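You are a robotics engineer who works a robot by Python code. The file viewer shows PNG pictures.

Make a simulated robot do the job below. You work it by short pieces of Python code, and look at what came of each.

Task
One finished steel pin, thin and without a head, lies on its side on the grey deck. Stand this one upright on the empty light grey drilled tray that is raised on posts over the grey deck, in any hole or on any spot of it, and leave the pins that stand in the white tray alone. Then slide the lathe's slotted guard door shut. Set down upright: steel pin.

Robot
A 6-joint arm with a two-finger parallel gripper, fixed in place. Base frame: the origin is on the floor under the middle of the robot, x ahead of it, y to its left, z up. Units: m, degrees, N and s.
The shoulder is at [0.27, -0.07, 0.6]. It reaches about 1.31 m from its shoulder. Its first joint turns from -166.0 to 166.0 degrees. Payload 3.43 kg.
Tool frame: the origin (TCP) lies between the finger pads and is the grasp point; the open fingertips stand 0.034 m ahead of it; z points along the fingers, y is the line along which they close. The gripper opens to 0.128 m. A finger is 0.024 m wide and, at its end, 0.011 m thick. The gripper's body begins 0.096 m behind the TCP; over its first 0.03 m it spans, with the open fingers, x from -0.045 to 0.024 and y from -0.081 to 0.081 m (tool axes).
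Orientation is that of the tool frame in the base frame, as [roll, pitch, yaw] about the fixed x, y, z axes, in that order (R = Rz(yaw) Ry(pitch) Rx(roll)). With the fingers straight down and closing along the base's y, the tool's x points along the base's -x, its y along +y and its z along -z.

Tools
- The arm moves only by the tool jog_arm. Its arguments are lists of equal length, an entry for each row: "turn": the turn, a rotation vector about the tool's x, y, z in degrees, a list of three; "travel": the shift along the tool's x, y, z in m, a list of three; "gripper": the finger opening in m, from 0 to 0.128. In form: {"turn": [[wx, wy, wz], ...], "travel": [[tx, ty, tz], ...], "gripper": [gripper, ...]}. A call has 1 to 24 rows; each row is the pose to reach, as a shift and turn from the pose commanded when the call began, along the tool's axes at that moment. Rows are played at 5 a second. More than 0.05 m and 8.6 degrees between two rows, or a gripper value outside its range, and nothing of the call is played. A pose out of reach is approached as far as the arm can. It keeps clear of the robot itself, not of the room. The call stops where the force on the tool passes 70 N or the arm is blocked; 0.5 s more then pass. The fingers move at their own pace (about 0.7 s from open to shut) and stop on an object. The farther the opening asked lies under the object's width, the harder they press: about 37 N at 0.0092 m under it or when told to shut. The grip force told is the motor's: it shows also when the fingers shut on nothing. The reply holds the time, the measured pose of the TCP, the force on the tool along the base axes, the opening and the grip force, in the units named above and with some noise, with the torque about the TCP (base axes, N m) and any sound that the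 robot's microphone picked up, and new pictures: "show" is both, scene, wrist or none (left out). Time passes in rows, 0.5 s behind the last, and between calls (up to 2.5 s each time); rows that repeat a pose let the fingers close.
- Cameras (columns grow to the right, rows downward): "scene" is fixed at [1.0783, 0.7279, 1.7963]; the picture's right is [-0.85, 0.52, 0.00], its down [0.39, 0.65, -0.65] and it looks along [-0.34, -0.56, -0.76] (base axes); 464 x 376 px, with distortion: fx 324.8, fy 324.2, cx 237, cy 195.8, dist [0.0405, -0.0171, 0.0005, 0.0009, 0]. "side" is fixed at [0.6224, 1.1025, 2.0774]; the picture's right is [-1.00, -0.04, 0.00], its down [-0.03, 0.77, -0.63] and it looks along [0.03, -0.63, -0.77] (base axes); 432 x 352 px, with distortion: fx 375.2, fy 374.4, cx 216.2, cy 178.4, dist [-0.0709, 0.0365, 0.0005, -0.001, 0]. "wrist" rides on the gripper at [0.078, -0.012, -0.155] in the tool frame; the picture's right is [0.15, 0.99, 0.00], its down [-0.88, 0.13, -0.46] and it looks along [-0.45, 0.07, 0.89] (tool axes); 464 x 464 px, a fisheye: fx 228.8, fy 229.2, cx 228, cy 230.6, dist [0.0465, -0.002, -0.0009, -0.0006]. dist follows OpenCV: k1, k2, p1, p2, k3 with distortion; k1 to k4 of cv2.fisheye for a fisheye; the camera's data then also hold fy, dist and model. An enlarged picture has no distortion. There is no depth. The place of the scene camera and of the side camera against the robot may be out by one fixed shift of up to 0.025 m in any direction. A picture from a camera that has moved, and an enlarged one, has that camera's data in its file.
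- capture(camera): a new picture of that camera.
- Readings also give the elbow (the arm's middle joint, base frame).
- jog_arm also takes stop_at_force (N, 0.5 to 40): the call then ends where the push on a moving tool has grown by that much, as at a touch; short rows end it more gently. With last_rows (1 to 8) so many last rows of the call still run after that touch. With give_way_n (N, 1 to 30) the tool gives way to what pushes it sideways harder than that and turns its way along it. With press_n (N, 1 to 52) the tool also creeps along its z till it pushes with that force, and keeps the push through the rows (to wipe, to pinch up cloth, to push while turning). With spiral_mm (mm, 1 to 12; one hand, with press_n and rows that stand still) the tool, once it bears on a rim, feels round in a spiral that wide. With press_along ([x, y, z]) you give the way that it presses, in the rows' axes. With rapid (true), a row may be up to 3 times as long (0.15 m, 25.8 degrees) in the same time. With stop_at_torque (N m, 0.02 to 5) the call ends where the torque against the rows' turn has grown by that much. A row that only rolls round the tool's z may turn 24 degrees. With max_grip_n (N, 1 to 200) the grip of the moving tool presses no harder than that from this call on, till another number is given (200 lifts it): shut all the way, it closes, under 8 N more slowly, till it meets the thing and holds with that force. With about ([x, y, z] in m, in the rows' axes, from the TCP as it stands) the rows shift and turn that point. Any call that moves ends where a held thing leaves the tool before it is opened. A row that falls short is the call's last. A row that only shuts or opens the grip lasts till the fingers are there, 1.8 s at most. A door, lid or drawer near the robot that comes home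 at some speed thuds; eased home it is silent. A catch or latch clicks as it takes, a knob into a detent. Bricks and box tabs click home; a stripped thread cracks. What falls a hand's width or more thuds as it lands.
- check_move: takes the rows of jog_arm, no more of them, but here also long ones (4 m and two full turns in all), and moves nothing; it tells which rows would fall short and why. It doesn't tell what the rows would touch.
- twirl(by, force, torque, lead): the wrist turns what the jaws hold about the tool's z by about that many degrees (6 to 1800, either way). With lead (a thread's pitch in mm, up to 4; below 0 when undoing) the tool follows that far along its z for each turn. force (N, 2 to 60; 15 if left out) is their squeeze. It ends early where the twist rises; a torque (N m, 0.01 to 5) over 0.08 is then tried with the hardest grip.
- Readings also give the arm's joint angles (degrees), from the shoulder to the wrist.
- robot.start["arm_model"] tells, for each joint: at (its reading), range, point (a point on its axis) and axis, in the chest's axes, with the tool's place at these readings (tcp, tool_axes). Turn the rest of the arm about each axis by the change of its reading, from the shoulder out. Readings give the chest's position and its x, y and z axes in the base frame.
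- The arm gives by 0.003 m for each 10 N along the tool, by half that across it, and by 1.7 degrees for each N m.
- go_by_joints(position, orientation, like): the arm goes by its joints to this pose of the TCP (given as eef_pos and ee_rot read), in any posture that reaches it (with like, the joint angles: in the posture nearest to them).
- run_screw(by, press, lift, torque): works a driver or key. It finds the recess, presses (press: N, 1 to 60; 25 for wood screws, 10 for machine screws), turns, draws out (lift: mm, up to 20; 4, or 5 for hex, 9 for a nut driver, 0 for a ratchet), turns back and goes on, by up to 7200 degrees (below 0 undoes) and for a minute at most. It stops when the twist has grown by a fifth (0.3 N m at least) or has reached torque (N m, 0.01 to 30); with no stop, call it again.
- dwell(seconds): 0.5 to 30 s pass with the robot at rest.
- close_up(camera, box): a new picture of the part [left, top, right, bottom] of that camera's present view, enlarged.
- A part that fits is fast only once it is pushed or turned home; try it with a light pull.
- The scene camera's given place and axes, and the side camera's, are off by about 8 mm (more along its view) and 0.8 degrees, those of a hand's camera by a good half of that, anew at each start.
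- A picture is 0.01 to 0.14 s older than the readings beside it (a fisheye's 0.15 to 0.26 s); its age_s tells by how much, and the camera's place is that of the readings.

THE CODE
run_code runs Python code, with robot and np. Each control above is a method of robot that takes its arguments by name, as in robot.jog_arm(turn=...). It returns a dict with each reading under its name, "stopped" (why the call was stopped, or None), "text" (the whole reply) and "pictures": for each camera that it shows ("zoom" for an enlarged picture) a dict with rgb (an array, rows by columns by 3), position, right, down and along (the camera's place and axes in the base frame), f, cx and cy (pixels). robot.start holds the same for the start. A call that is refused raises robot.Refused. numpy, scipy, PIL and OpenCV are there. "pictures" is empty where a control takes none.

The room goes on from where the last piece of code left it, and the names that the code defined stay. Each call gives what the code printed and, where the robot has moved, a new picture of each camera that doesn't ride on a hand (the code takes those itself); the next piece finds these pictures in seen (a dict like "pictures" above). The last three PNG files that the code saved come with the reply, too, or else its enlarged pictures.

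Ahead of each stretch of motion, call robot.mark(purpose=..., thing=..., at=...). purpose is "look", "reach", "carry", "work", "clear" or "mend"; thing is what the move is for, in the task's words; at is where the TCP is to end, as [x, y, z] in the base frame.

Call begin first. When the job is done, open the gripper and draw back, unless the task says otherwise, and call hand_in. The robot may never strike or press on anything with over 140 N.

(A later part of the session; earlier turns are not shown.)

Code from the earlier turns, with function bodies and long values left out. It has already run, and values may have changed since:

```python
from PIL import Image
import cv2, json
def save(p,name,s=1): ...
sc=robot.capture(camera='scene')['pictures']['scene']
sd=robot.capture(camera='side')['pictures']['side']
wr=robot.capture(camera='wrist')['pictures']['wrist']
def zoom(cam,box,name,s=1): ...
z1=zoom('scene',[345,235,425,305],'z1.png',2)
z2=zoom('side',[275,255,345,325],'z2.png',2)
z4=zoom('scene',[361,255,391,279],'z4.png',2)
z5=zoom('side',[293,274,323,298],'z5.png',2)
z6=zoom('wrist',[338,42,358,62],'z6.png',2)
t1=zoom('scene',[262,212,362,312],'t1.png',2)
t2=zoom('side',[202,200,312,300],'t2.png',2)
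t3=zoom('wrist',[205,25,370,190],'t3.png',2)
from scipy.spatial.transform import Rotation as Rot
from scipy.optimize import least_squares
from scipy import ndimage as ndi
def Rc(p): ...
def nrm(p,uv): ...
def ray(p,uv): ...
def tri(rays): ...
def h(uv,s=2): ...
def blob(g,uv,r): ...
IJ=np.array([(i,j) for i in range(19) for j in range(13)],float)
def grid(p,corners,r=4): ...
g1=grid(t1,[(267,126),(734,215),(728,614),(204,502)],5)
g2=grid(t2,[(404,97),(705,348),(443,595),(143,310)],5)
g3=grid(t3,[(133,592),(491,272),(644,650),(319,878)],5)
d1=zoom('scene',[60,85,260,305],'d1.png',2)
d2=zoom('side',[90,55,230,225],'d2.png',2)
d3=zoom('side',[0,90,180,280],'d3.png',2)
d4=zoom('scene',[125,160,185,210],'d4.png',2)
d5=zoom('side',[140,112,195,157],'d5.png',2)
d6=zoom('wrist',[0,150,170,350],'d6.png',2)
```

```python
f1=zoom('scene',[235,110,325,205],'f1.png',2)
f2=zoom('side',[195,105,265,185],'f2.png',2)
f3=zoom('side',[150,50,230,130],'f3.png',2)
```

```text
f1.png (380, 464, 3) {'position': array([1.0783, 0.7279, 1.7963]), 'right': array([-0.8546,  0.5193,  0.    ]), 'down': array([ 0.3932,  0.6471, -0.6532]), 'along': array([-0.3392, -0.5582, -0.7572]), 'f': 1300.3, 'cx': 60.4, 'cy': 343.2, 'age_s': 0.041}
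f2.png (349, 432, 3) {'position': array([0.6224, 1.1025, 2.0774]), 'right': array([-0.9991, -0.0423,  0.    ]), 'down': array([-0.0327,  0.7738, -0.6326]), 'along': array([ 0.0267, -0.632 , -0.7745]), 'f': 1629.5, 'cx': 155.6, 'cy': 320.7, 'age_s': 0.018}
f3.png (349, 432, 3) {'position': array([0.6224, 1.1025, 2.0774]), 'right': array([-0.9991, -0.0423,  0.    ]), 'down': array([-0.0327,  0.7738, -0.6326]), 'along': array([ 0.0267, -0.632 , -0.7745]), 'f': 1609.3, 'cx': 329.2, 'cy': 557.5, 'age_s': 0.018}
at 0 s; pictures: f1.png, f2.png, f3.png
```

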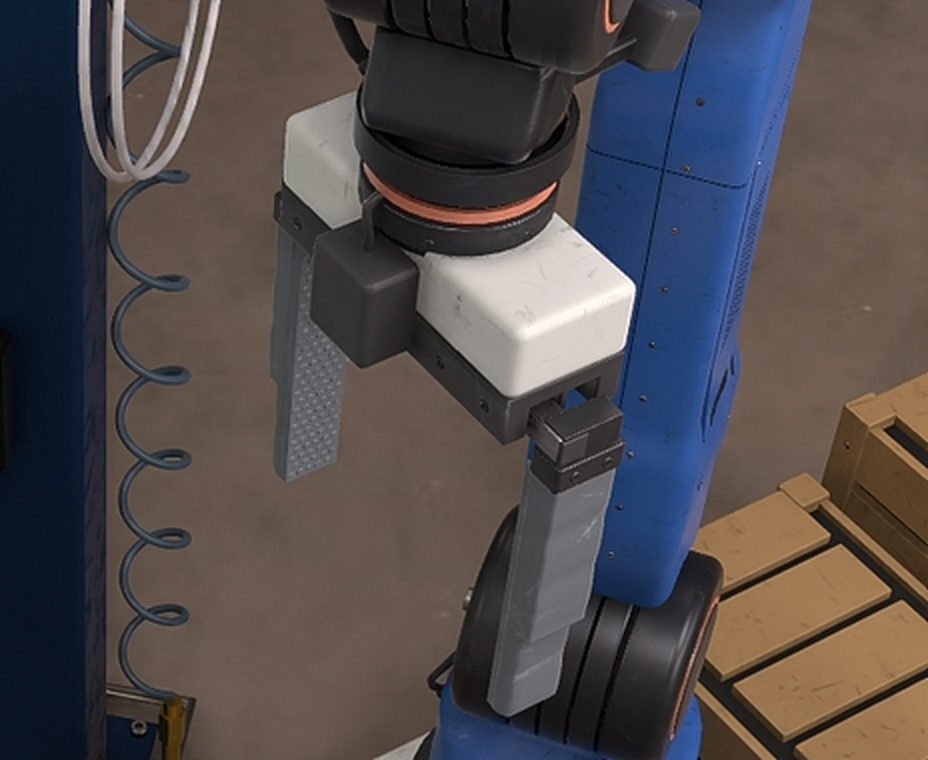

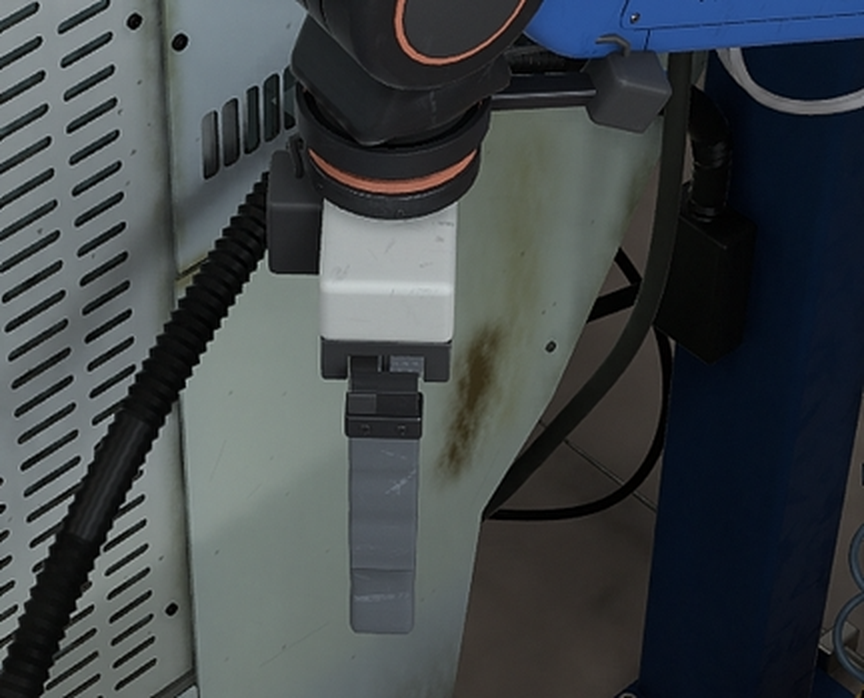

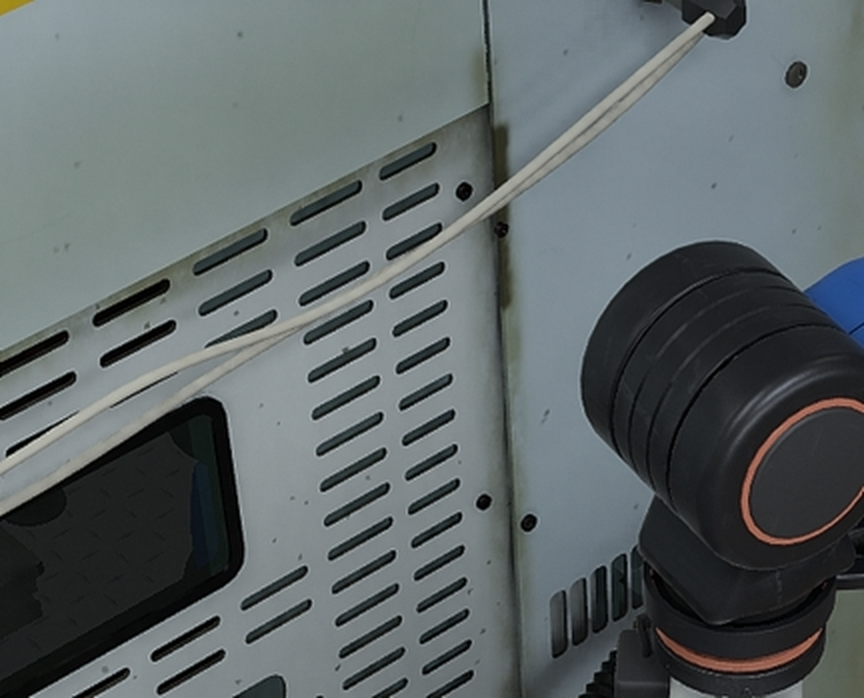

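```python
w1=zoom('wrist',[125,175,185,235],'w1.png',2)
w2=zoom('wrist',[280,200,340,260],'w2.png',2)
w3=zoom('wrist',[290,150,390,250],'w3.png',2)
```

```text
w1.png (464, 464, 3) {'position': array([0.5756, 0.1877, 1.2902]), 'right': array([-0.1475,  0.9891, -0.0001]), 'down': array([0.8809, 0.1314, 0.4547]), 'along': array([ 0.4497,  0.0669, -0.8907]), 'f': 1559.1, 'cx': 759.8, 'cy': 420.7, 'age_s': 0.222}
w2.png (464, 464, 3) {'position': array([0.5756, 0.1877, 1.2902]), 'right': array([-0.1475,  0.9891, -0.0001]), 'down': array([0.8809, 0.1314, 0.4547]), 'along': array([ 0.4497,  0.0669, -0.8907]), 'f': 1556.2, 'cx': -359.5, 'cy': 236.5, 'age_s': 0.222}
w3.png (464, 464, 3) {'position': array([0.5756, 0.1877, 1.2902]), 'right': array([-0.1475,  0.9891, -0.0001]), 'down': array([0.8809, 0.1314, 0.4547]), 'along': array([ 0.4497,  0.0669, -0.8907]), 'f': 784.6, 'cx': -217.8, 'cy': 362.1, 'age_s': 0.222}
at 0 s; pictures: w1.png, w2.png, w3.png
```

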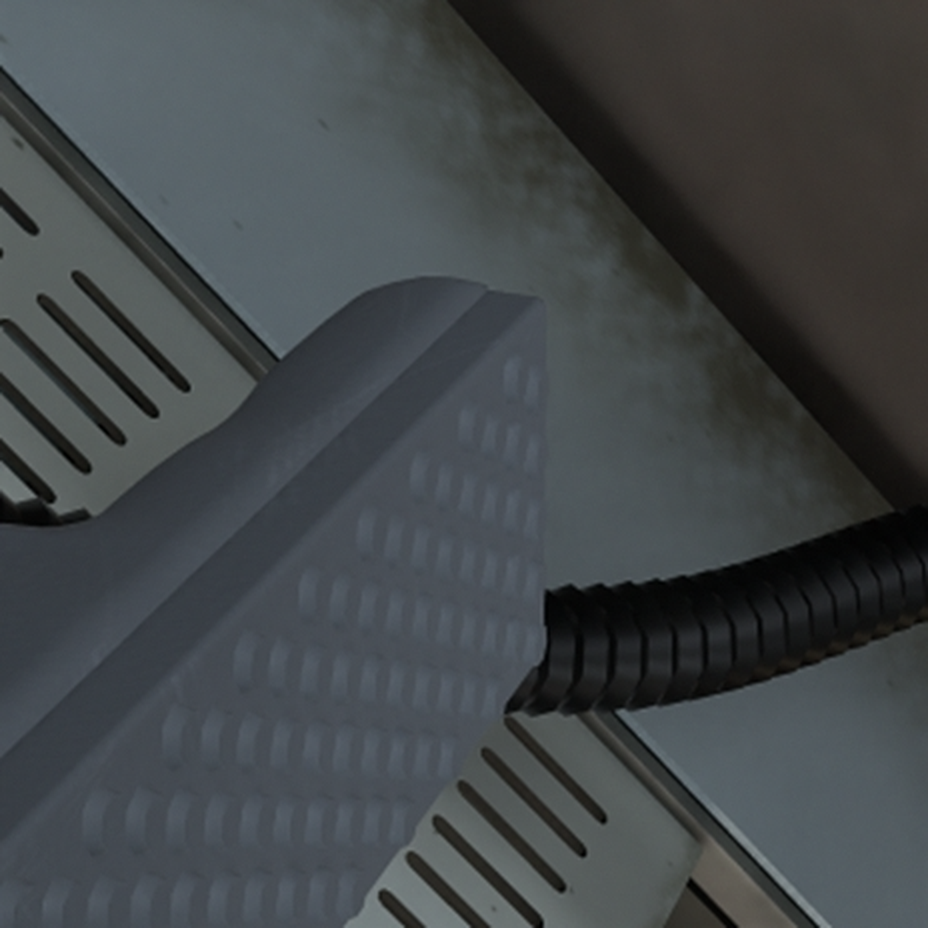

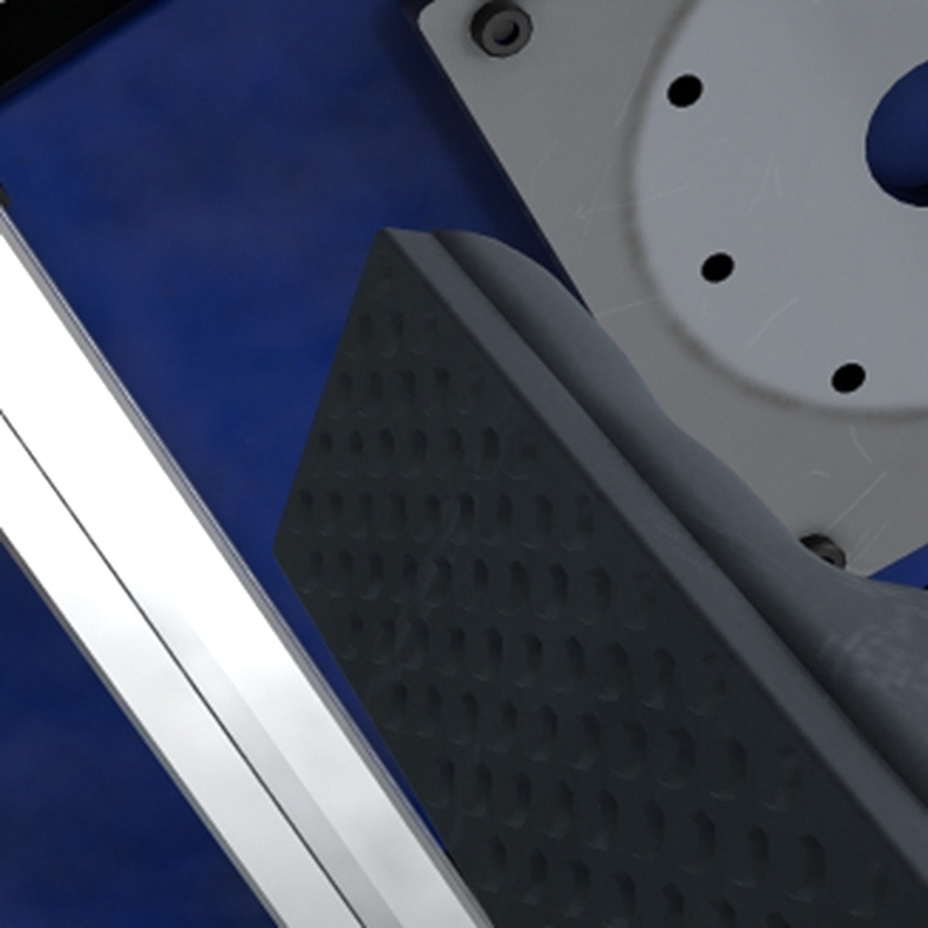

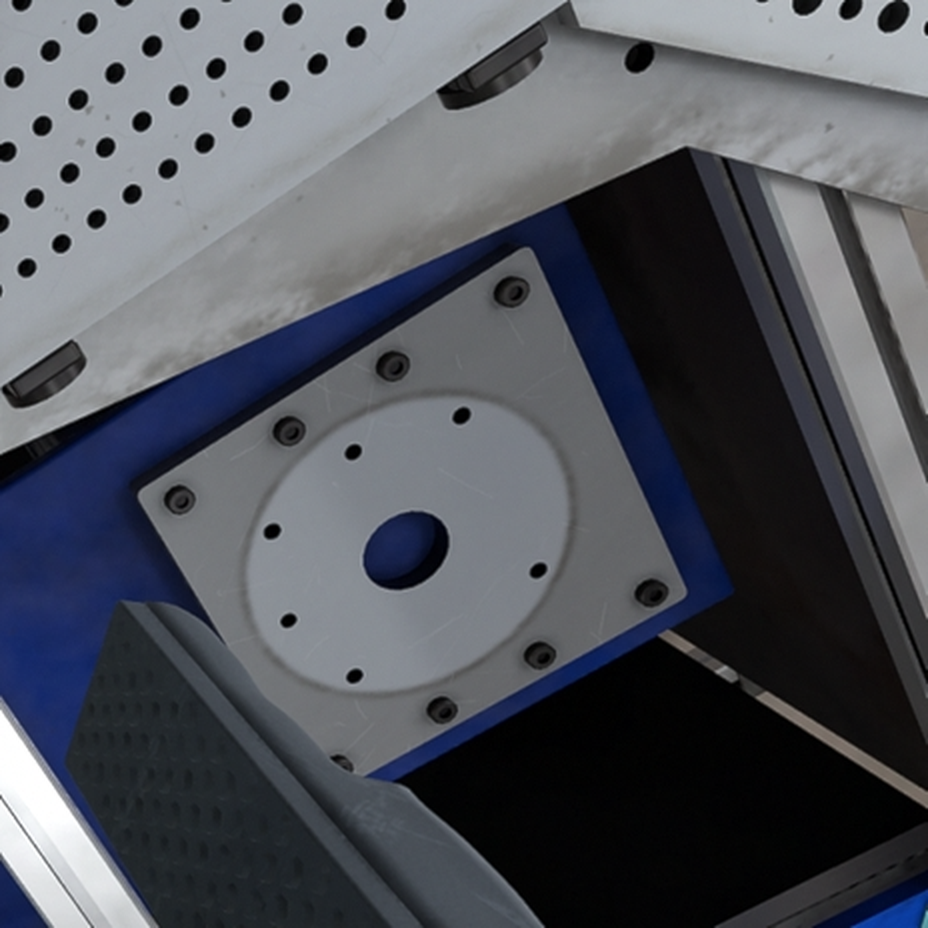

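```python
b1=zoom('scene',[265,316,345,376],'b1.png',2)
b2=zoom('side',[145,288,235,352],'b2.png',2)
b3=zoom('scene',[130,85,215,165],'b3.png',2)
```

```text
b1.png (380, 464, 3) {'position': array([1.0783, 0.7279, 1.7963]), 'right': array([-0.8546,  0.5193,  0.    ]), 'down': array([ 0.3932,  0.6471, -0.6532]), 'along': array([-0.3392, -0.5582, -0.7572]), 'f': 1899.6, 'cx': -161.4, 'cy': -680.5, 'age_s': 0.041}
b2.png (349, 432, 3) {'position': array([0.6224, 1.1025, 2.0774]), 'right': array([-0.9991, -0.0423,  0.    ]), 'down': array([-0.0327,  0.7738, -0.6326]), 'along': array([ 0.0267, -0.632 , -0.7745]), 'f': 1774.5, 'cx': 341.3, 'cy': -504.0, 'age_s': 0.018}
b3.png (380, 464, 3) {'position': array([1.0783, 0.7279, 1.7963]), 'right': array([-0.8546,  0.5193,  0.    ]), 'down': array([ 0.3932,  0.6471, -0.6532]), 'along': array([-0.3392, -0.5582, -0.7572]), 'f': 1547.0, 'cx': 538.3, 'cy': 526.7, 'age_s': 0.041}
at 0 s; pictures: b1.png, b2.png, b3.png
```

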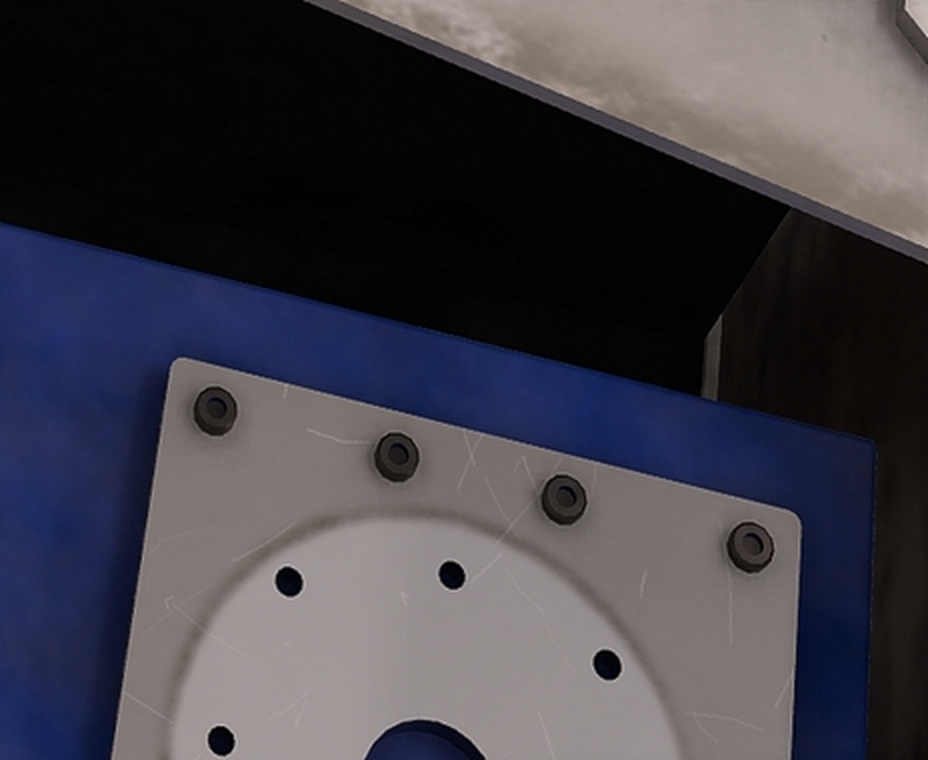

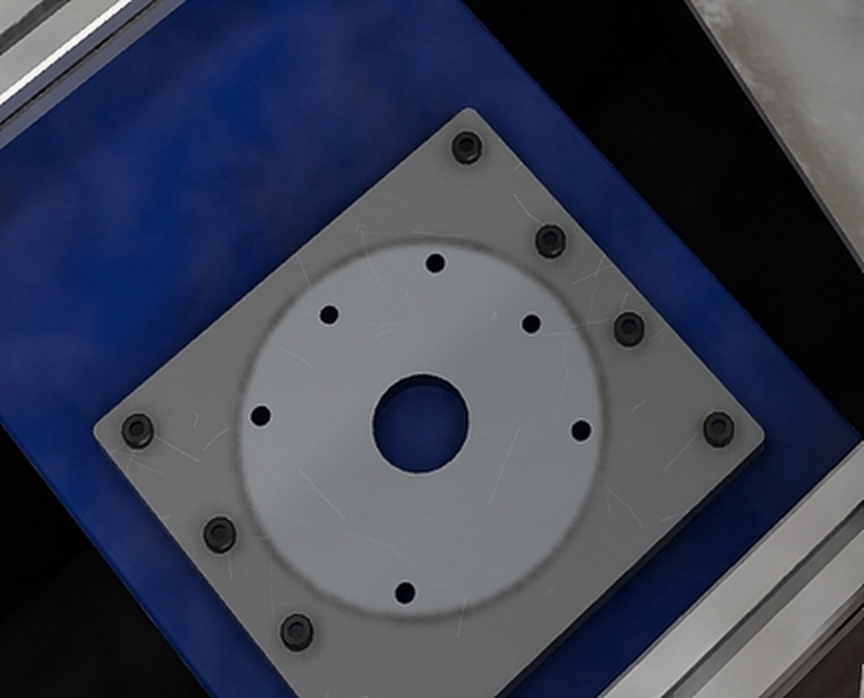

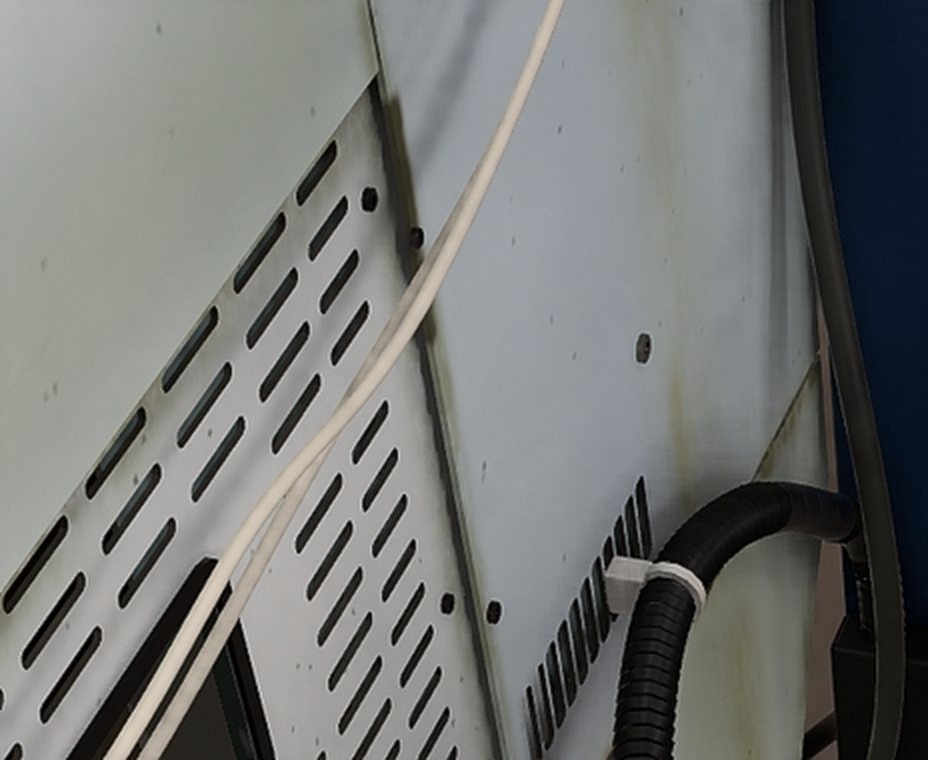

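```python
def pose(r): return np.array(r['eef_pos'],float),Rot.from_euler('xyz',r['ee_rot'],degrees=True).as_matrix()
P0,R0=pose(robot.start)
def camof(p):
    q=np.array(p['position'])
    if np.linalg.norm(q-sc['position'])<1e-3: return 0
    if np.linalg.norm(q-sd['position'])<1e-3: return 1
    return 2
print('wrist in tool',R0.T@(wr['position']-P0),R0.T@Rc(wr))
free={
 'pinA':[(z4,(301,356)),(z5,(314,234)),(z6,(308,616))],
 'pinB':[(z4,(634,408)),(z5,(541,423)),(z6,(631,347))],
 'dhole':[(z1,(244,523.5)),(z2,(197.5,352.5)),(t3,(659.5,454))],
 'dhole2':[(t1,(567,717)),(w3,(639,57))],
 'bolt':[(z1,(326,193)),(z2,(470,176)),(z6,(210,36))],
 'p1':[(b1,(289,581)),(b2,(435,263)),(w3,(272,531))],
 'p2':[(b1,(452,575)),(b2,(531,323.5)),(w3,(353,452))],
 'p3':[(b1,(607,664.5)),(b2,(581,430.5)),(w3,(461.5,415))],
 'p4':[(b1,(221,740)),(b2,(329,314.5)),(w3,(289,620.5))],
 'p5':[(b2,(405,592.5)),(w3,(538.5,570))],
 's1':[(b3,(370,199)),(f3,(463.5,190.5))],
 's2':[(b3,(447.5,603)),(f3,(484,502)),(d6,(220,336))],
 's3':[(b3,(494,612)),(f3,(529,522.5)),(d6,(229,280))],
 's4':[(b3,(643,348)),(f3,(796,74))],
 's5':[(d4,(837,521)),(d6,(573,210))],
 's6':[(d1,(548.5,471)),(f2,(171,609)),(d6,(697,166))],
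}
known=[(f1,(311.5,471),(0,-.064,.034),.0015),(f1,(529,706),(0,.074,.033),.002),(f2,(382,633),(0,.072,.034),.002),
 (w1,(545,297),(.012,-.064,.034),.0007),(w1,(545,655),(-.012,-.064,.034),.0007),(w2,(384,228),(.012,.064,.034),.0007),(w2,(273,545),(-.012,.064,.034),.0007)]
known=[(p,uv,P0+R0@np.array(t),s) for p,uv,t,s in known]
sub=[k for k in range(len(IJ)) if IJ[k,0]%3==0 and IJ[k,1]%3==0]
grids=[(t1,IJ[sub],g1[sub]),(t2,IJ[sub],g2[sub]),(t3,IJ[sub],g3[sub])]
CAL=np.zeros((3,6)); SH=np.zeros(3)
def campose(p,cal=None,sh=None):
    cal=CAL if cal is None else cal; sh=SH if sh is None else sh
    c=camof(p);R=Rc(p)
    o=np.array(p['position'])+R@cal[c,:3]+(sh if c<2 else 0)
    return o,R@Rot.from_rotvec(cal[c,3:]).as_matrix()
def cray(p,uv):
    o,R=campose(p);return o,R@nrm(p,uv)[0]
def gridpts(G,ij):
    ij=np.atleast_2d(ij)
    a=np.array([np.cos(G[3]),np.sin(G[3]),0]);b=np.array([np.sin(G[3]),-np.cos(G[3]),0])
    return G[:3]+ij[:,:1]*G[4]*a+ij[:,1:]*G[5]*b
names=list(free)
def res(x):
    cal=x[:18].reshape(3,6);sh=x[18:21];G=x[21:27];X=x[27:].reshape(-1,3)
    r=[(cal[:2,:3]/[.005,.005,.008]).ravel(),(cal[:2,3:]/np.radians(.5)).ravel(),cal[2,:3]/.003,cal[2,3:]/np.radians(.3),sh/.012]
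    def e(p,uv,Q):
        o,R=campose(p,cal,sh);d=(np.atleast_2d(Q)-o)@R;L=np.linalg.norm(d,axis=1)[:,None]
        return d/L-nrm(p,uv),L
    for p,ij,uv in grids: r.append(e(p,uv,gridpts(G,ij))[0].ravel()/.0004)
    for n,Q in zip(names,X):
        for p,uv in free[n]: r.append(e(p,h(uv),Q)[0].ravel()/(.0012 if n.startswith('pin') else .0005))
    for p,uv,Q,s in known:
        d,L=e(p,h(uv),Q); r.append((d*L).ravel()/s)
    return np.concatenate(r)
X0=np.array([tri([ray(p,h(uv)) for p,uv in free[n]])[0] for n in names])
x0=np.r_[np.zeros(21),.51,.173,.7,np.radians(135),.014,.0195,X0.ravel()]
s=least_squares(res,x0,x_scale=.01)
x=s.x;CAL=x[:18].reshape(3,6);SH=x[18:21];G=x[21:27];X=dict(zip(names,x[27:].reshape(-1,3)))
sig=np.sqrt(np.diag(np.linalg.inv(s.jac.T@s.jac)))
print(s.cost,len(s.fun));print(CAL[:,:3],np.degrees(CAL[:,3:]),SH);print(G,np.degrees(G[3]),sig[21:27])
for n in names: print(n,X[n],tri([cray(p,h(uv)) for p,uv in free[n]])[1])
print(s.fun[-21:].reshape(-1,3))
```

```text
wrist in tool [ 0.0791 -0.011  -0.1533] [[ 0.1475 -0.8793 -0.4528]
 [ 0.9891  0.1314  0.0669]
 [ 0.0006 -0.4577  0.8891]]
9738.087758461692 486
[[ 0.0179  0.0454 -0.0237]
 [ 0.0075 -0.0534  0.0202]
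 [-0.     -0.      0.0071]] [[ 1.4411 -1.5127  0.6614]
 [-2.2146 -1.1831  1.5706]
 [ 0.1887 -1.2508  0.443 ]] [ 0.0012 -0.0159  0.0291]
[0.5309 0.1647 0.7222 2.351  0.0136 0.0188] 134.70109476214284 [0.0009 0.0008 0.0033 0.0031 0.0001 0.0001]
pinA [0.3333 0.453  0.6671] [0.002  0.0017 0.0008]
pinB [0.3056 0.481  0.6702] [0.0023 0.0019 0.0009]
dhole [0.4062 0.4904 0.6651] [0.001  0.0009 0.0008]
dhole2 [0.5803 0.518  0.7333] [0.0258 0.0258]
bolt [0.2888 0.4148 0.6759] [0.0033 0.0026 0.0008]
p1 [0.7912 0.549  0.5624] [0.0037 0.0031 0.002 ]
p2 [0.7482 0.5734 0.5624] [0.0035 0.0028 0.0019]
p3 [0.7245 0.6168 0.5622] [0.0036 0.0028 0.0019]
p4 [0.8349 0.5728 0.5627] [0.0044 0.0035 0.0023]
p5 [0.7949 0.6834 0.56  ] [0.0015 0.0015]
s1 [ 0.7963 -0.303   1.1376] [0.0113 0.0113]
s2 [ 0.8042 -0.2895  0.9469] [0.0115 0.0146 0.0032]
s3 [ 0.7812 -0.3021  0.9222] [0.012  0.0153 0.0034]
s4 [ 0.617  -0.5755  0.9046] [0.0622 0.0622]
s5 [ 0.81   -0.3011  0.6556] [0.0057 0.0057]
s6 [ 0.8133 -0.3063  0.4257] [0.0211 0.0234 0.0023]
[[-2.5605 -1.6739  0.0415]
 [-3.568  -4.9621  0.5564]
 [-1.8883  5.0198  0.0319]
 [ 0.4808  0.2829  0.1991]
 [ 0.8232  0.676   0.2958]
 [-0.0288 -2.071  -0.161 ]
 [ 0.415  -0.3589 -0.1245]]
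at 0 s; pictures: none, as the robot has not moved
```

```python
for n in ('dhole2','s4'): free.pop(n)
def solve():
    global names,CAL,SH,G,X,s
    names=list(free)
    X0=np.array([tri([ray(p,h(uv)) for p,uv in free[n]])[0] for n in names])
    x0=np.r_[np.zeros(21),.51,.173,.7,np.radians(135),.014,.0195,X0.ravel()]
    s=least_squares(res,x0,x_scale=.01)
    s=least_squares(res,s.x,x_scale=.01,loss='soft_l1',f_scale=2)
    x=s.x;CAL=x[:18].reshape(3,6);SH=x[18:21];G=x[21:27];X=dict(zip(names,x[27:].reshape(-1,3)))
    sig=np.sqrt(np.diag(np.linalg.inv(s.jac.T@s.jac)))
    print(s.cost,len(s.fun));print(CAL[:,:3],np.degrees(CAL[:,3:]),SH);print(G,np.degrees(G[3]),sig[21:27])
    for n in names: print(n,X[n],tri([cray(p,h(uv)) for p,uv in free[n]])[1])
    print(s.fun[-3*len(known):].reshape(-1,3))
solve()
```

```text
11.939103098488175 474
[[-0.0016 -0.0026 -0.0038]
 [-0.0011  0.001   0.0076]
 [-0.0033  0.0007  0.007 ]] [[ 0.3112  0.2093 -0.156 ]
 [ 0.4214 -0.4743  0.0834]
 [ 0.4907 -0.2588 -0.0788]] [ 0.0129 -0.0182  0.0004]
[0.5294 0.1669 0.7368 2.3645 0.0133 0.0184] 135.47582091365985 [0.0009 0.0008 0.0033 0.0033 0.0001 0.0001]
pinA [0.331  0.4473 0.6838] [0.0003 0.0003 0.0003]
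pinB [0.3033 0.4745 0.6869] [0. 0. 0.]
dhole [0.4021 0.4848 0.6821] [0.0001 0.0001 0.    ]
bolt [0.2877 0.4093 0.692 ] [0.0002 0.0002 0.0001]
p1 [0.7765 0.5457 0.5845] [0.0001 0.     0.    ]
p2 [0.7345 0.5692 0.5845] [0.0001 0.0001 0.0001]
p3 [0.7109 0.6114 0.5843] [0.0001 0.0001 0.    ]
p4 [0.8187 0.5692 0.5849] [0.0001 0.0001 0.    ]
p5 [0.7765 0.6768 0.5848] [0. 0.]
s1 [ 0.8013 -0.2643  1.1503] [0.0001 0.0001]
s2 [ 0.8011 -0.2657  0.9556] [0.0001 0.0001 0.0001]
s3 [ 0.7786 -0.2768  0.9328] [0.0002 0.0001 0.0001]
s5 [ 0.8013 -0.2662  0.6821] [0.0003 0.0003]
s6 [ 0.8008 -0.2648  0.4761] [0.0008 0.0006 0.0002]
[[ 0.0599  0.4028  0.0289]
 [ 0.2157 -0.3516 -0.0314]
 [-0.0417 -0.7833 -0.0017]
 [ 0.5588 -0.3332  0.1157]
 [ 0.3135  0.2101  0.1103]
 [-0.5559 -0.6636  0.1432]
 [-0.5346  0.9316  0.1469]]
at 0 s; pictures: none, as the robot has not moved
```

```python
o1=zoom('side',[30,300,130,352],'o1.png',2)
o2=zoom('wrist',[370,265,420,315],'o2.png',2)
o3=zoom('wrist',[300,60,340,100],'o3.png',2)
```

```text
o1.png (349, 432, 3) {'position': array([0.6224, 1.1025, 2.0774]), 'right': array([-0.9991, -0.0423,  0.    ]), 'down': array([-0.0327,  0.7738, -0.6326]), 'along': array([ 0.0267, -0.632 , -0.7745]), 'f': 1563.5, 'cx': 794.3, 'cy': -424.6, 'age_s': 0.018}
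o2.png (464, 464, 3) {'position': array([0.5756, 0.1877, 1.2902]), 'right': array([-0.1475,  0.9891, -0.0001]), 'down': array([0.8809, 0.1314, 0.4547]), 'along': array([ 0.4497,  0.0669, -0.8907]), 'f': 1114.5, 'cx': -785.5, 'cy': -137.1, 'age_s': 0.222}
o3.png (464, 464, 3) {'position': array([0.5756, 0.1877, 1.2902]), 'right': array([-0.1475,  0.9891, -0.0001]), 'down': array([0.8809, 0.1314, 0.4547]), 'along': array([ 0.4497,  0.0669, -0.8907]), 'f': 1427.9, 'cx': -483.0, 'cy': 1392.6, 'age_s': 0.222}
at 0 s; pictures: o1.png, o2.png, o3.png
```

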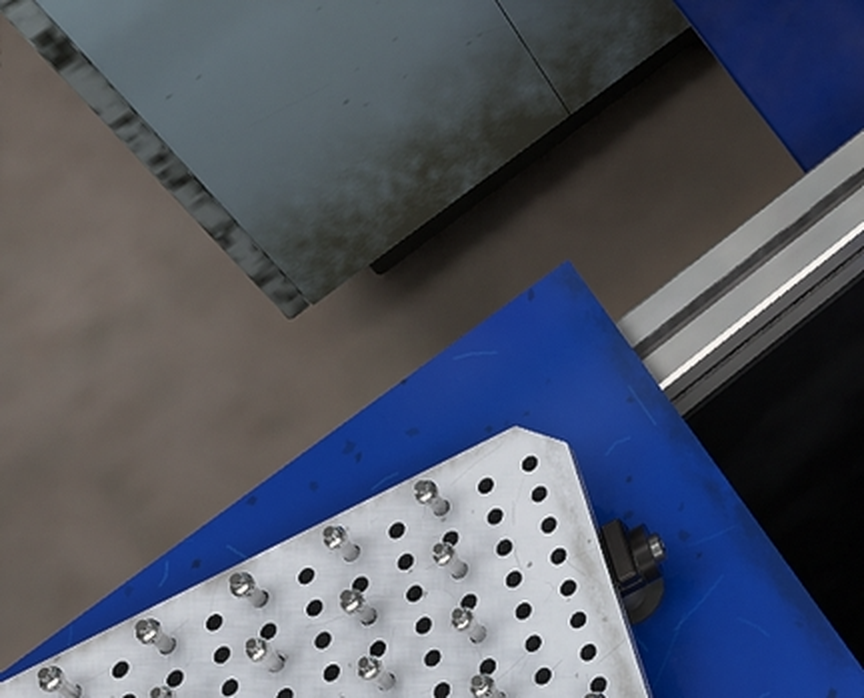

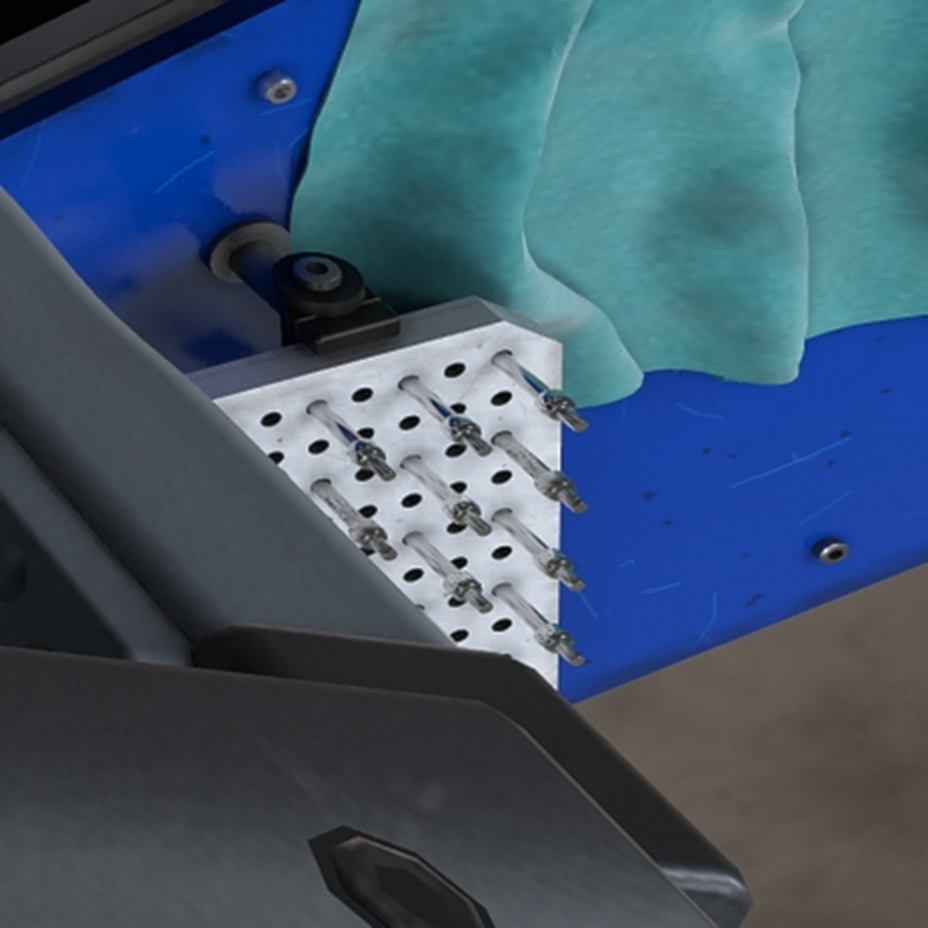

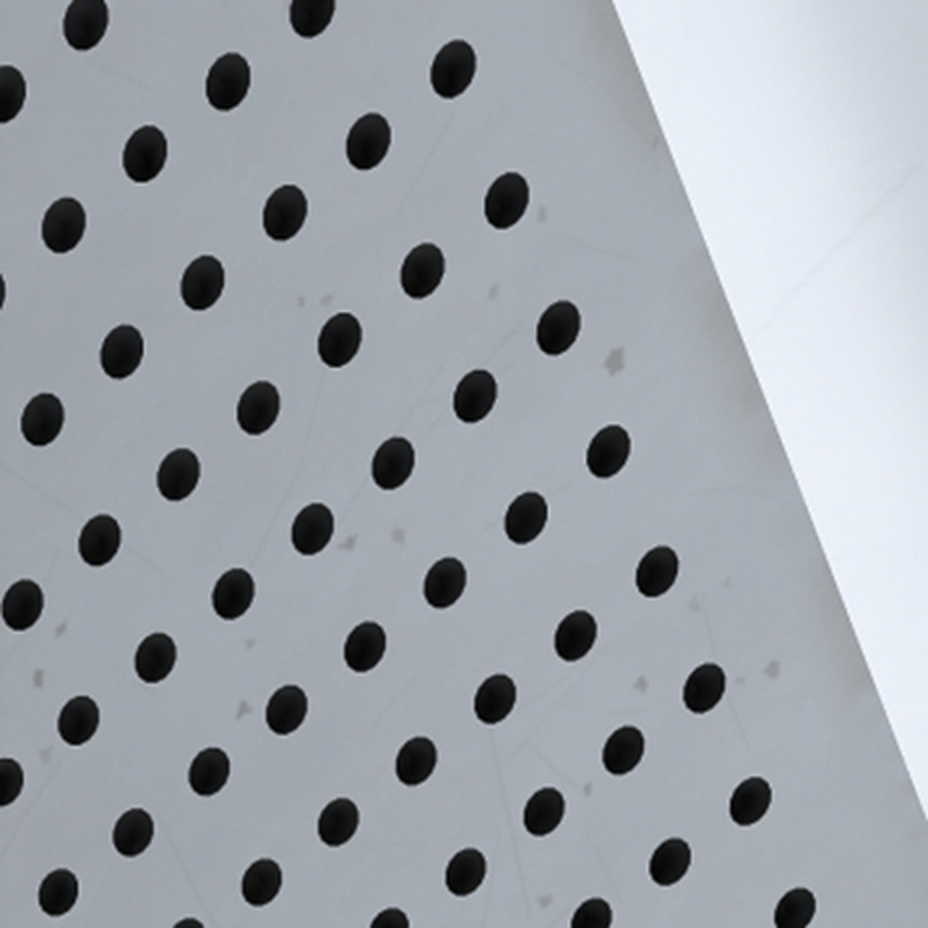

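```python
def onz(p,uv,z):
    o,d=cray(p,uv);return o+d*(z-o[2])/d[2]
def proj(p,Q):
    o,R=campose(p);d=(np.atleast_2d(Q)-o)@R
    if p.get('model')=='fisheye':
        K=np.array([[p['f'],0,p['cx']],[0,p['fy'],p['cy']],[0,0,1]]);return cv2.fisheye.projectPoints(d[None],np.zeros(3),np.zeros(3),K,np.array(p['dist']))[0][0]
    if 'dist' in p:
        K=np.array([[p['f'],0,p['cx']],[0,p['fy'],p['cy']],[0,0,1]]);return cv2.projectPoints(d,np.zeros(3),np.zeros(3),K,np.array(p['dist']))[0][:,0]
    return d[:,:2]/d[:,2:]*p['f']+[p['cx'],p['cy']]
def ortho(p,C,ex,ey,w,hh,res):
    nx,ny=int(w/res),int(hh/res)
    U,V=np.meshgrid((np.arange(nx)-nx/2)*res,(np.arange(ny)-ny/2)*res)
    Q=np.array(C)+U.reshape(-1,1)*np.array(ex)+V.reshape(-1,1)*np.array(ey)
    uv=proj(p,Q).astype('float32').reshape(ny,nx,2)
    return cv2.remap(np.asarray(p['rgb']).astype('uint8'),uv[...,0],uv[...,1],cv2.INTER_CUBIC)
im=ortho(o3,gridpts(G,[17,4])[0],[1,0,0],[0,-1,0],.05,.05,.0001)
g=im.mean(2);lab,n=ndi.label(g<95);print('hole diam mm',np.round(2*np.sqrt(ndi.sum(g>-1,lab,range(1,n+1))/np.pi)*.1,2))
ax=X['pinB']-X['pinA'];Lp=np.linalg.norm(ax);ax/=Lp;C=(X['pinA']+X['pinB'])/2;print(Lp,ax)
ims=[]
for p in (z4,z5,z6):
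    v=C-campose(p)[0];n=np.cross(v,ax);n/=np.linalg.norm(n)
    ims.append(ortho(p,C,ax,n,.05,.015,.00005))
im=np.vstack(ims).copy()
for k in range(0,1000,100): im[:,k][::6]=(255,0,0)
for k in range(50,900,50): im[k,:][::6]=(255,0,0)
Image.fromarray(im).save('pin.png')
o4=zoom('wrist',[391,279,407,295],'o4.png',2)
o5=zoom('side',[74,326,104,350],'o5.png',2)
```

```text
hole diam mm [6.02 1.37 6.31 6.31 6.08 6.32 6.27 6.32 6.33 6.32 6.29 2.16]
0.03896143279854151 [-0.7117  0.6979  0.08  ]
o4.png (464, 464, 3) {'position': array([0.5756, 0.1877, 1.2902]), 'right': array([-0.1475,  0.9891, -0.0001]), 'down': array([0.8809, 0.1314, 0.4547]), 'along': array([ 0.4497,  0.0669, -0.8907]), 'f': 1730.9, 'cx': -1356.2, 'cy': -292.3, 'age_s': 0.222}
o5.png (349, 432, 3) {'position': array([0.6224, 1.1025, 2.0774]), 'right': array([-0.9991, -0.0423,  0.    ]), 'down': array([-0.0327,  0.7738, -0.6326]), 'along': array([ 0.0267, -0.632 , -0.7745]), 'f': 5176.5, 'cx': 2000.2, 'cy': -2069.8, 'age_s': 0.018}
at 0 s; pictures: pin.png, o4.png, o5.png
```

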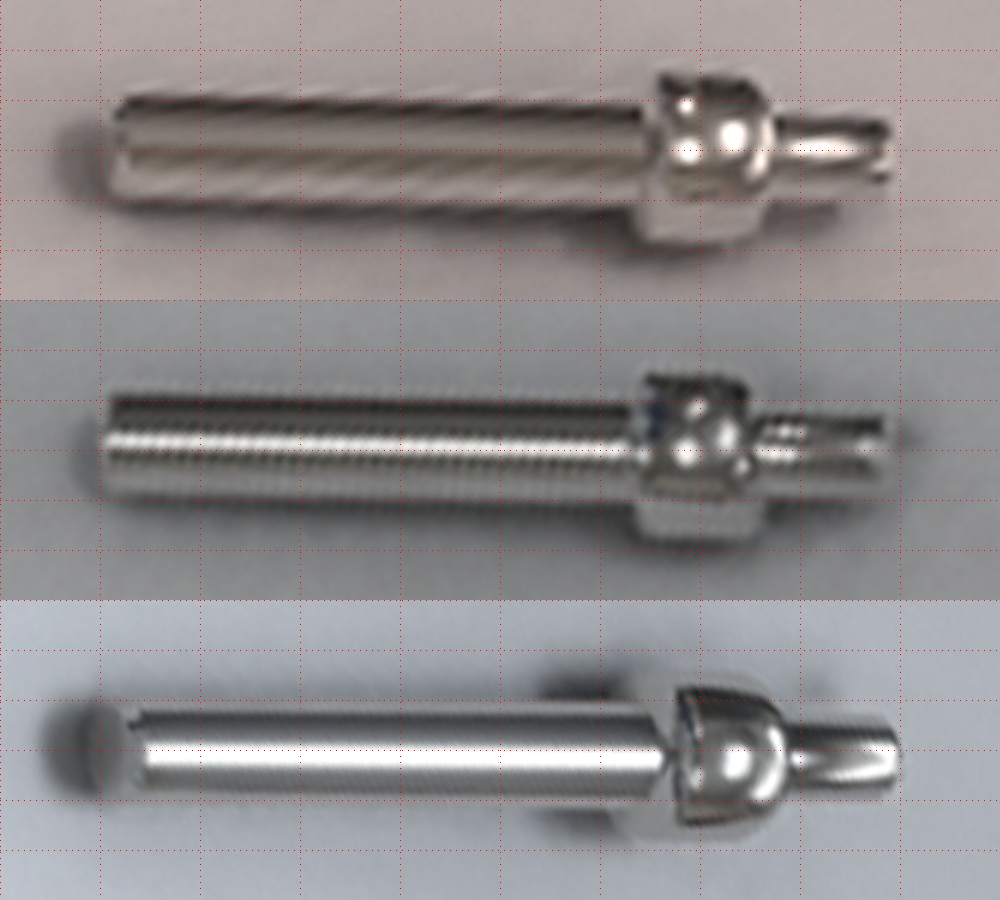

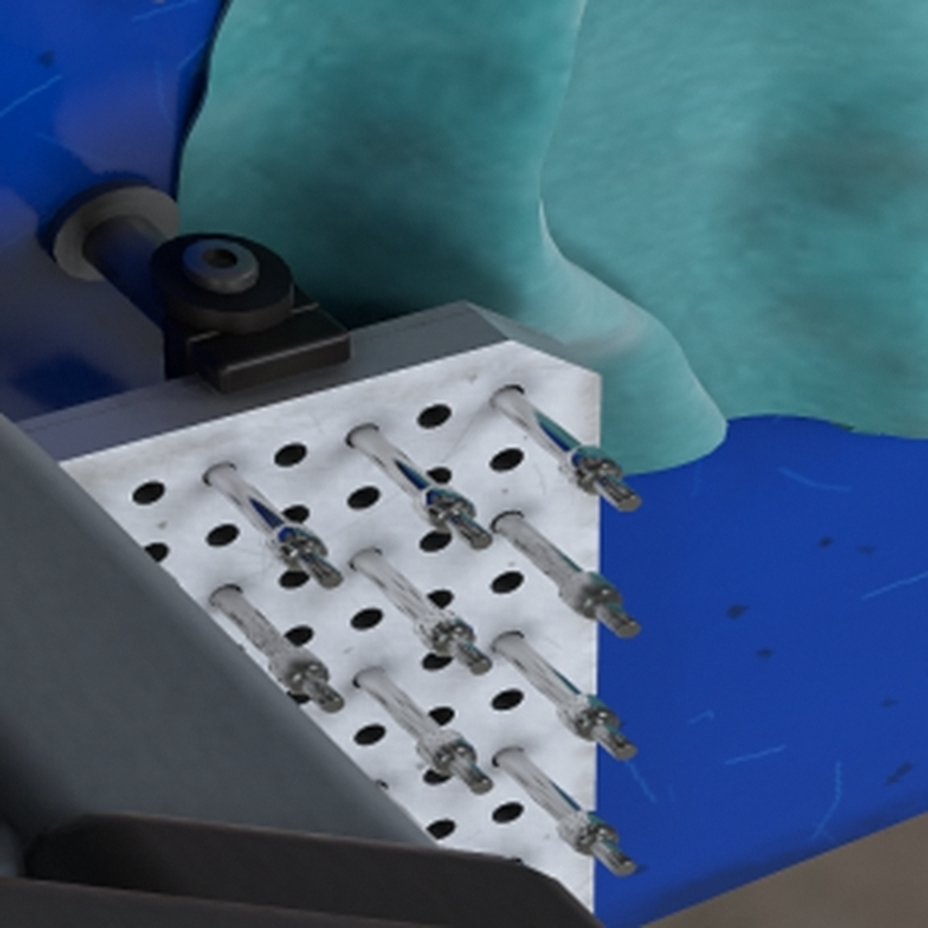

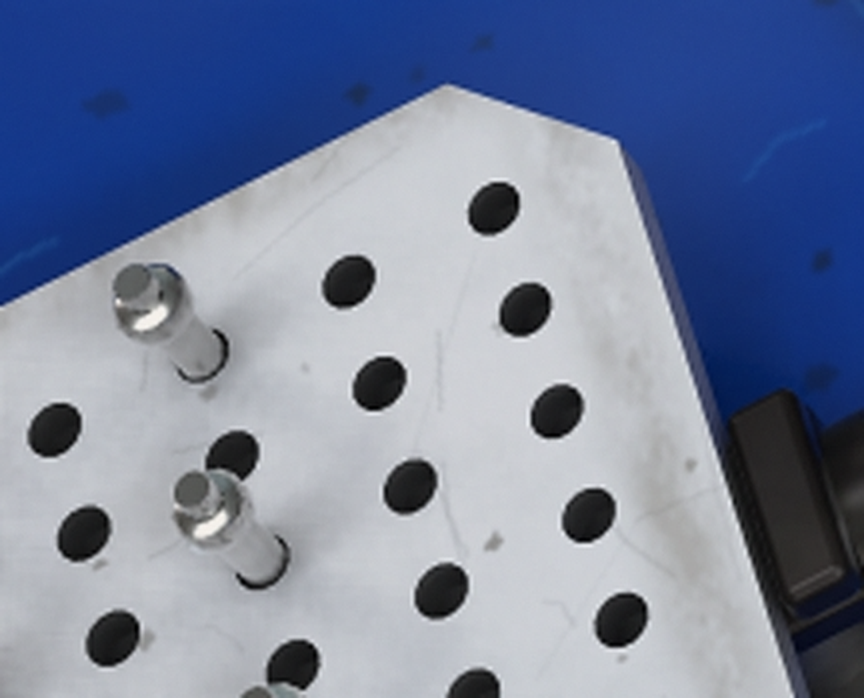

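```python
def T(*obs):
    x,e=tri([cray(p,h(uv)) for p,uv in obs]);return x,np.round(e.max()*1000,1)
pts={
'slotL':((d4,(379,583)),(d5,(273,403))),
'slotR':((d4,(519,331)),(d5,(514,262))),
'sl1L':((d4,(340,361)),(d5,(275,211))),
'sl1R':((d4,(411,227)),(d5,(396,140))),
'sl2L':((d4,(234,541)),(d5,(109,305))),
'sl3R':((d4,(506,65)),(d5,(553,49))),
'winBL':((d1,(359,412)),(d2,(327,328))),
'doorBL':((d1,(459,716)),(d2,(391,668))),
'doorBR':((d1,(557,497)),(d2,(607,521))),
'doorTR':((b3,(375,76)),(f3,(487,104))),
'gland1':((d1,(312,266)),(d2,(276,181))),
'gland2':((d1,(200,423)),(d2,(101,260))),
'gland3':((d1,(160,516)),(d2,(44,311))),
'head1':((z1,(690,558)),(z2,(469,553))),
'head2':((z1,(758,514)),(z2,(556,560))),
'deckcorner':((t1,(106,57)),(t2,(367,2))),
}
D={}
for k,v in pts.items(): D[k]=T(*v)[0];print(k,*T(*v))
print('cam post',tri([cray(sc,h((1003,231),2.5)),cray(sd,h((943,336),2.5))]))
print('blue corner',tri([cray(sc,h((480,785),2.5)),cray(sd,h((380,599),2.5))]))
print('deck corner2',tri([cray(sc,h((602,722),2.5)),cray(sd,h((470,599),2.5))]))
print('box corner',tri([cray(sc,h((604,115),2.5)),cray(sd,h((688,113),2.5))]))
for z in (.70,.74,.78,.82):
    b=onz(o5,h((203,356)),z); o,d=cray(o5,h((133,282))); t,_=tri([(o,d),(b,np.array([0,0,1.]))])
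    im=ortho(o5,onz(o5,h((494,208)),z),[1,0,0],[0,-1,0],.01,.01,.0001)
    print(z,b,'pin len',t[2]-z,'hole d',2*np.sqrt((im.mean(2)<110).sum()/np.pi)*.1)
r=robot.capture(camera='wrist');print({k:v for k,v in r.items() if k!='pictures'})
for i in range(4):
    p=robot.capture(camera='wrist')['pictures']['wrist'];print(p['position'],p['along'],p['right'])
```

```text
slotL [ 0.9623 -0.104   0.9107] 0.4
slotR [ 0.901  -0.1692  0.9065] 0.3
sl1L [ 0.9547 -0.113   0.976 ] 0.1
sl1R [ 0.9248 -0.1447  0.9758] 0.4
sl2L [ 0.9947 -0.0728  0.9764] 0.1
sl3R [ 0.8848 -0.1845  0.9763] 0.3
winBL [ 1.0371 -0.0274  1.0044] 0.5
doorBL [ 1.0568 -0.0154  0.4046] 1.7
doorBR [ 0.7926 -0.2749  0.3987] 2.7
doorTR [ 0.7884 -0.2727  1.1927] 0.5
gland1 [1.0347 0.0183 1.2237] 1.1
gland2 [1.1424 0.1596 1.2532] 0.0
gland3 [1.1834 0.2001 1.233 ] 0.2
head1 [0.3152 0.5777 0.728 ] 0.0
head2 [0.2833 0.5788 0.7276] 0.0
deckcorner [0.5479 0.0519 0.6787] 0.1
cam post (array([0.1634, 0.1829, 1.2363]), array([0.0012, 0.0012]))
blue corner (array([0.9862, 0.2117, 0.5651]), array([0.0009, 0.0009]))
deck corner2 (array([0.8049, 0.2702, 0.6825]), array([0.0014, 0.0014]))
box corner (array([ 0.4723, -0.277 ,  1.2762]), array([0.001, 0.001]))
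0.7 [1.1463 0.7043 0.7   ] pin len 0.030219054331447115 hole d 6.452513704971096
0.74 [1.1315 0.7152 0.74  ] pin len 0.029337570922586598 hole d 6.266315309624343
0.78 [1.1166 0.7262 0.78  ] pin len 0.02845608751372619 hole d 6.076507779746499
0.82 [1.1017 0.7372 0.82  ] pin len 0.027574604104865008 hole d 5.8924733673499015
{'stopped': None, 'text': 'taken', 'taken': ''}
[0.5756 0.1877 1.2902] [ 0.4497  0.0669 -0.8907] [-0.1475  0.9891 -0.0001]
[0.5756 0.1877 1.2902] [ 0.4497  0.0669 -0.8907] [-0.1475  0.9891 -0.0001]
[0.5756 0.1877 1.2902] [ 0.4497  0.0669 -0.8907] [-0.1475  0.9891 -0.0001]
[0.5756 0.1877 1.2902] [ 0.4497  0.0669 -0.8907] [-0.1475  0.9891 -0.0001]
at 0 s; pictures: none, as the robot has not moved
```

```python
Q=np.array([X['s1'],X['s2'],X['s5'],D['sl1L'],D['sl1R'],D['sl2L'],D['sl3R'],D['slotL'],D['slotR']])
du=np.array([np.cos(np.radians(45.3)),np.sin(np.radians(45.3)),0]);dn=np.array([-du[1],du[0],0]);up=np.array([0,0,1.])
print(Q@dn,Q@du)
S0=(D['slotL']+D['slotR'])/2
print(S0,S0@du,S0@dn)
for k in D: print(k,(D[k]-S0)@du,(D[k]-S0)@dn,D[k][2])
im=np.vstack([ortho(p,S0,-du,-up,.16,.08,.0002) for p in (d4,d5)]).copy()
for k in range(0,800,50): im[:,k][::6]=(255,0,0);im[k,:][::6]=(255,0,0)
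Image.fromarray(im).save('slot.png')
dd=zoom('side',[0,50,240,280],'dd.png',2)
im=ortho(dd,S0+du*.25-up*.1,-du,-up,1.1,1.1,.0011).copy()
for k in np.arange(0,1.1,.1): im[:,int(k/.0011)][::6]=(255,0,0);im[int((k+.05)/.0011),:][::6]=(255,0,0)
Image.fromarray(im).save('door.png')
def onplane(p,uv,Q0,n):
    o,d=cray(p,uv);return o+d*((Q0-o)@n)/(d@n)
for uv in [(88,241),(328,650),(478,60),(582,466)]:
    q=onplane(d3,h(uv),S0,dn);print(uv,q,(q-S0)@du)
```

```text
[-0.7554 -0.7563 -0.7568 -0.758  -0.7592 -0.7582 -0.7586 -0.7571 -0.7594] [0.3758 0.3746 0.3744 0.5912 0.5476 0.6479 0.4912 0.6029 0.5135]
[ 0.9316 -0.1366  0.9086] 0.558230666730333 -0.7582866008350824
slotL 0.04469030590644662 0.0011564291814034657 0.9107145649742757
slotR -0.044690305906446535 -0.0011564291814035454 0.9064850956351979
sl1L 0.032956083621924474 0.00023714231784779407 0.9759785875211439
sl1R -0.01059805213549141 -0.0008881479096087423 0.9757802906969443
sl2L 0.08968685626297467 4.0980943324625245e-05 0.9764317478306063
sl3R -0.06700633228942628 -0.00034979618564157333 0.9763105532675277
winBL 0.15179290596075606 0.0018759268675503304 1.0043614849440208
doorBL 0.17417511107359898 -0.003726457496326957 0.40463045160506983
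doorBR -0.19611591097387157 0.0016005358784714917 0.39865505732907536
doorTR -0.19753601575525861 0.0061132538468703645 1.1927409890593559
gland1 0.18264339792457698 0.03569648605279269 1.2237164904040356
gland2 0.3587665753498574 0.058560569594947105 1.253224837825608
gland3 0.41643061386088576 0.05785472446225507 1.2330273981158493
head1 0.07414893612986087 0.9406130090662354 0.7280010048625157
head2 0.05245116013896523 0.9640226854819606 0.727565060821856
deckcorner -0.13590470969780197 0.4053398482444169 0.6787050943281772
dd.png (349, 432, 3) {'position': array([0.6224, 1.1025, 2.0774]), 'right': array([-0.9991, -0.0423,  0.    ]), 'down': array([-0.0327,  0.7738, -0.6326]), 'along': array([ 0.0267, -0.632 , -0.7745]), 'f': 555.6, 'cx': 339.9, 'cy': 195.3, 'age_s': 0.018}
(88, 241) [1.3438 0.2799 1.1917] 0.5859075195882766
(328, 650) [1.3549 0.2912 0.4009] 0.6017867969642154
(478, 60) [ 1.0556 -0.0113  1.1695] 0.17627315929076226
(582, 466) [ 1.0573 -0.0096  0.4132] 0.17861496293821846
at 0 s; pictures: slot.png, dd.png, door.png
```

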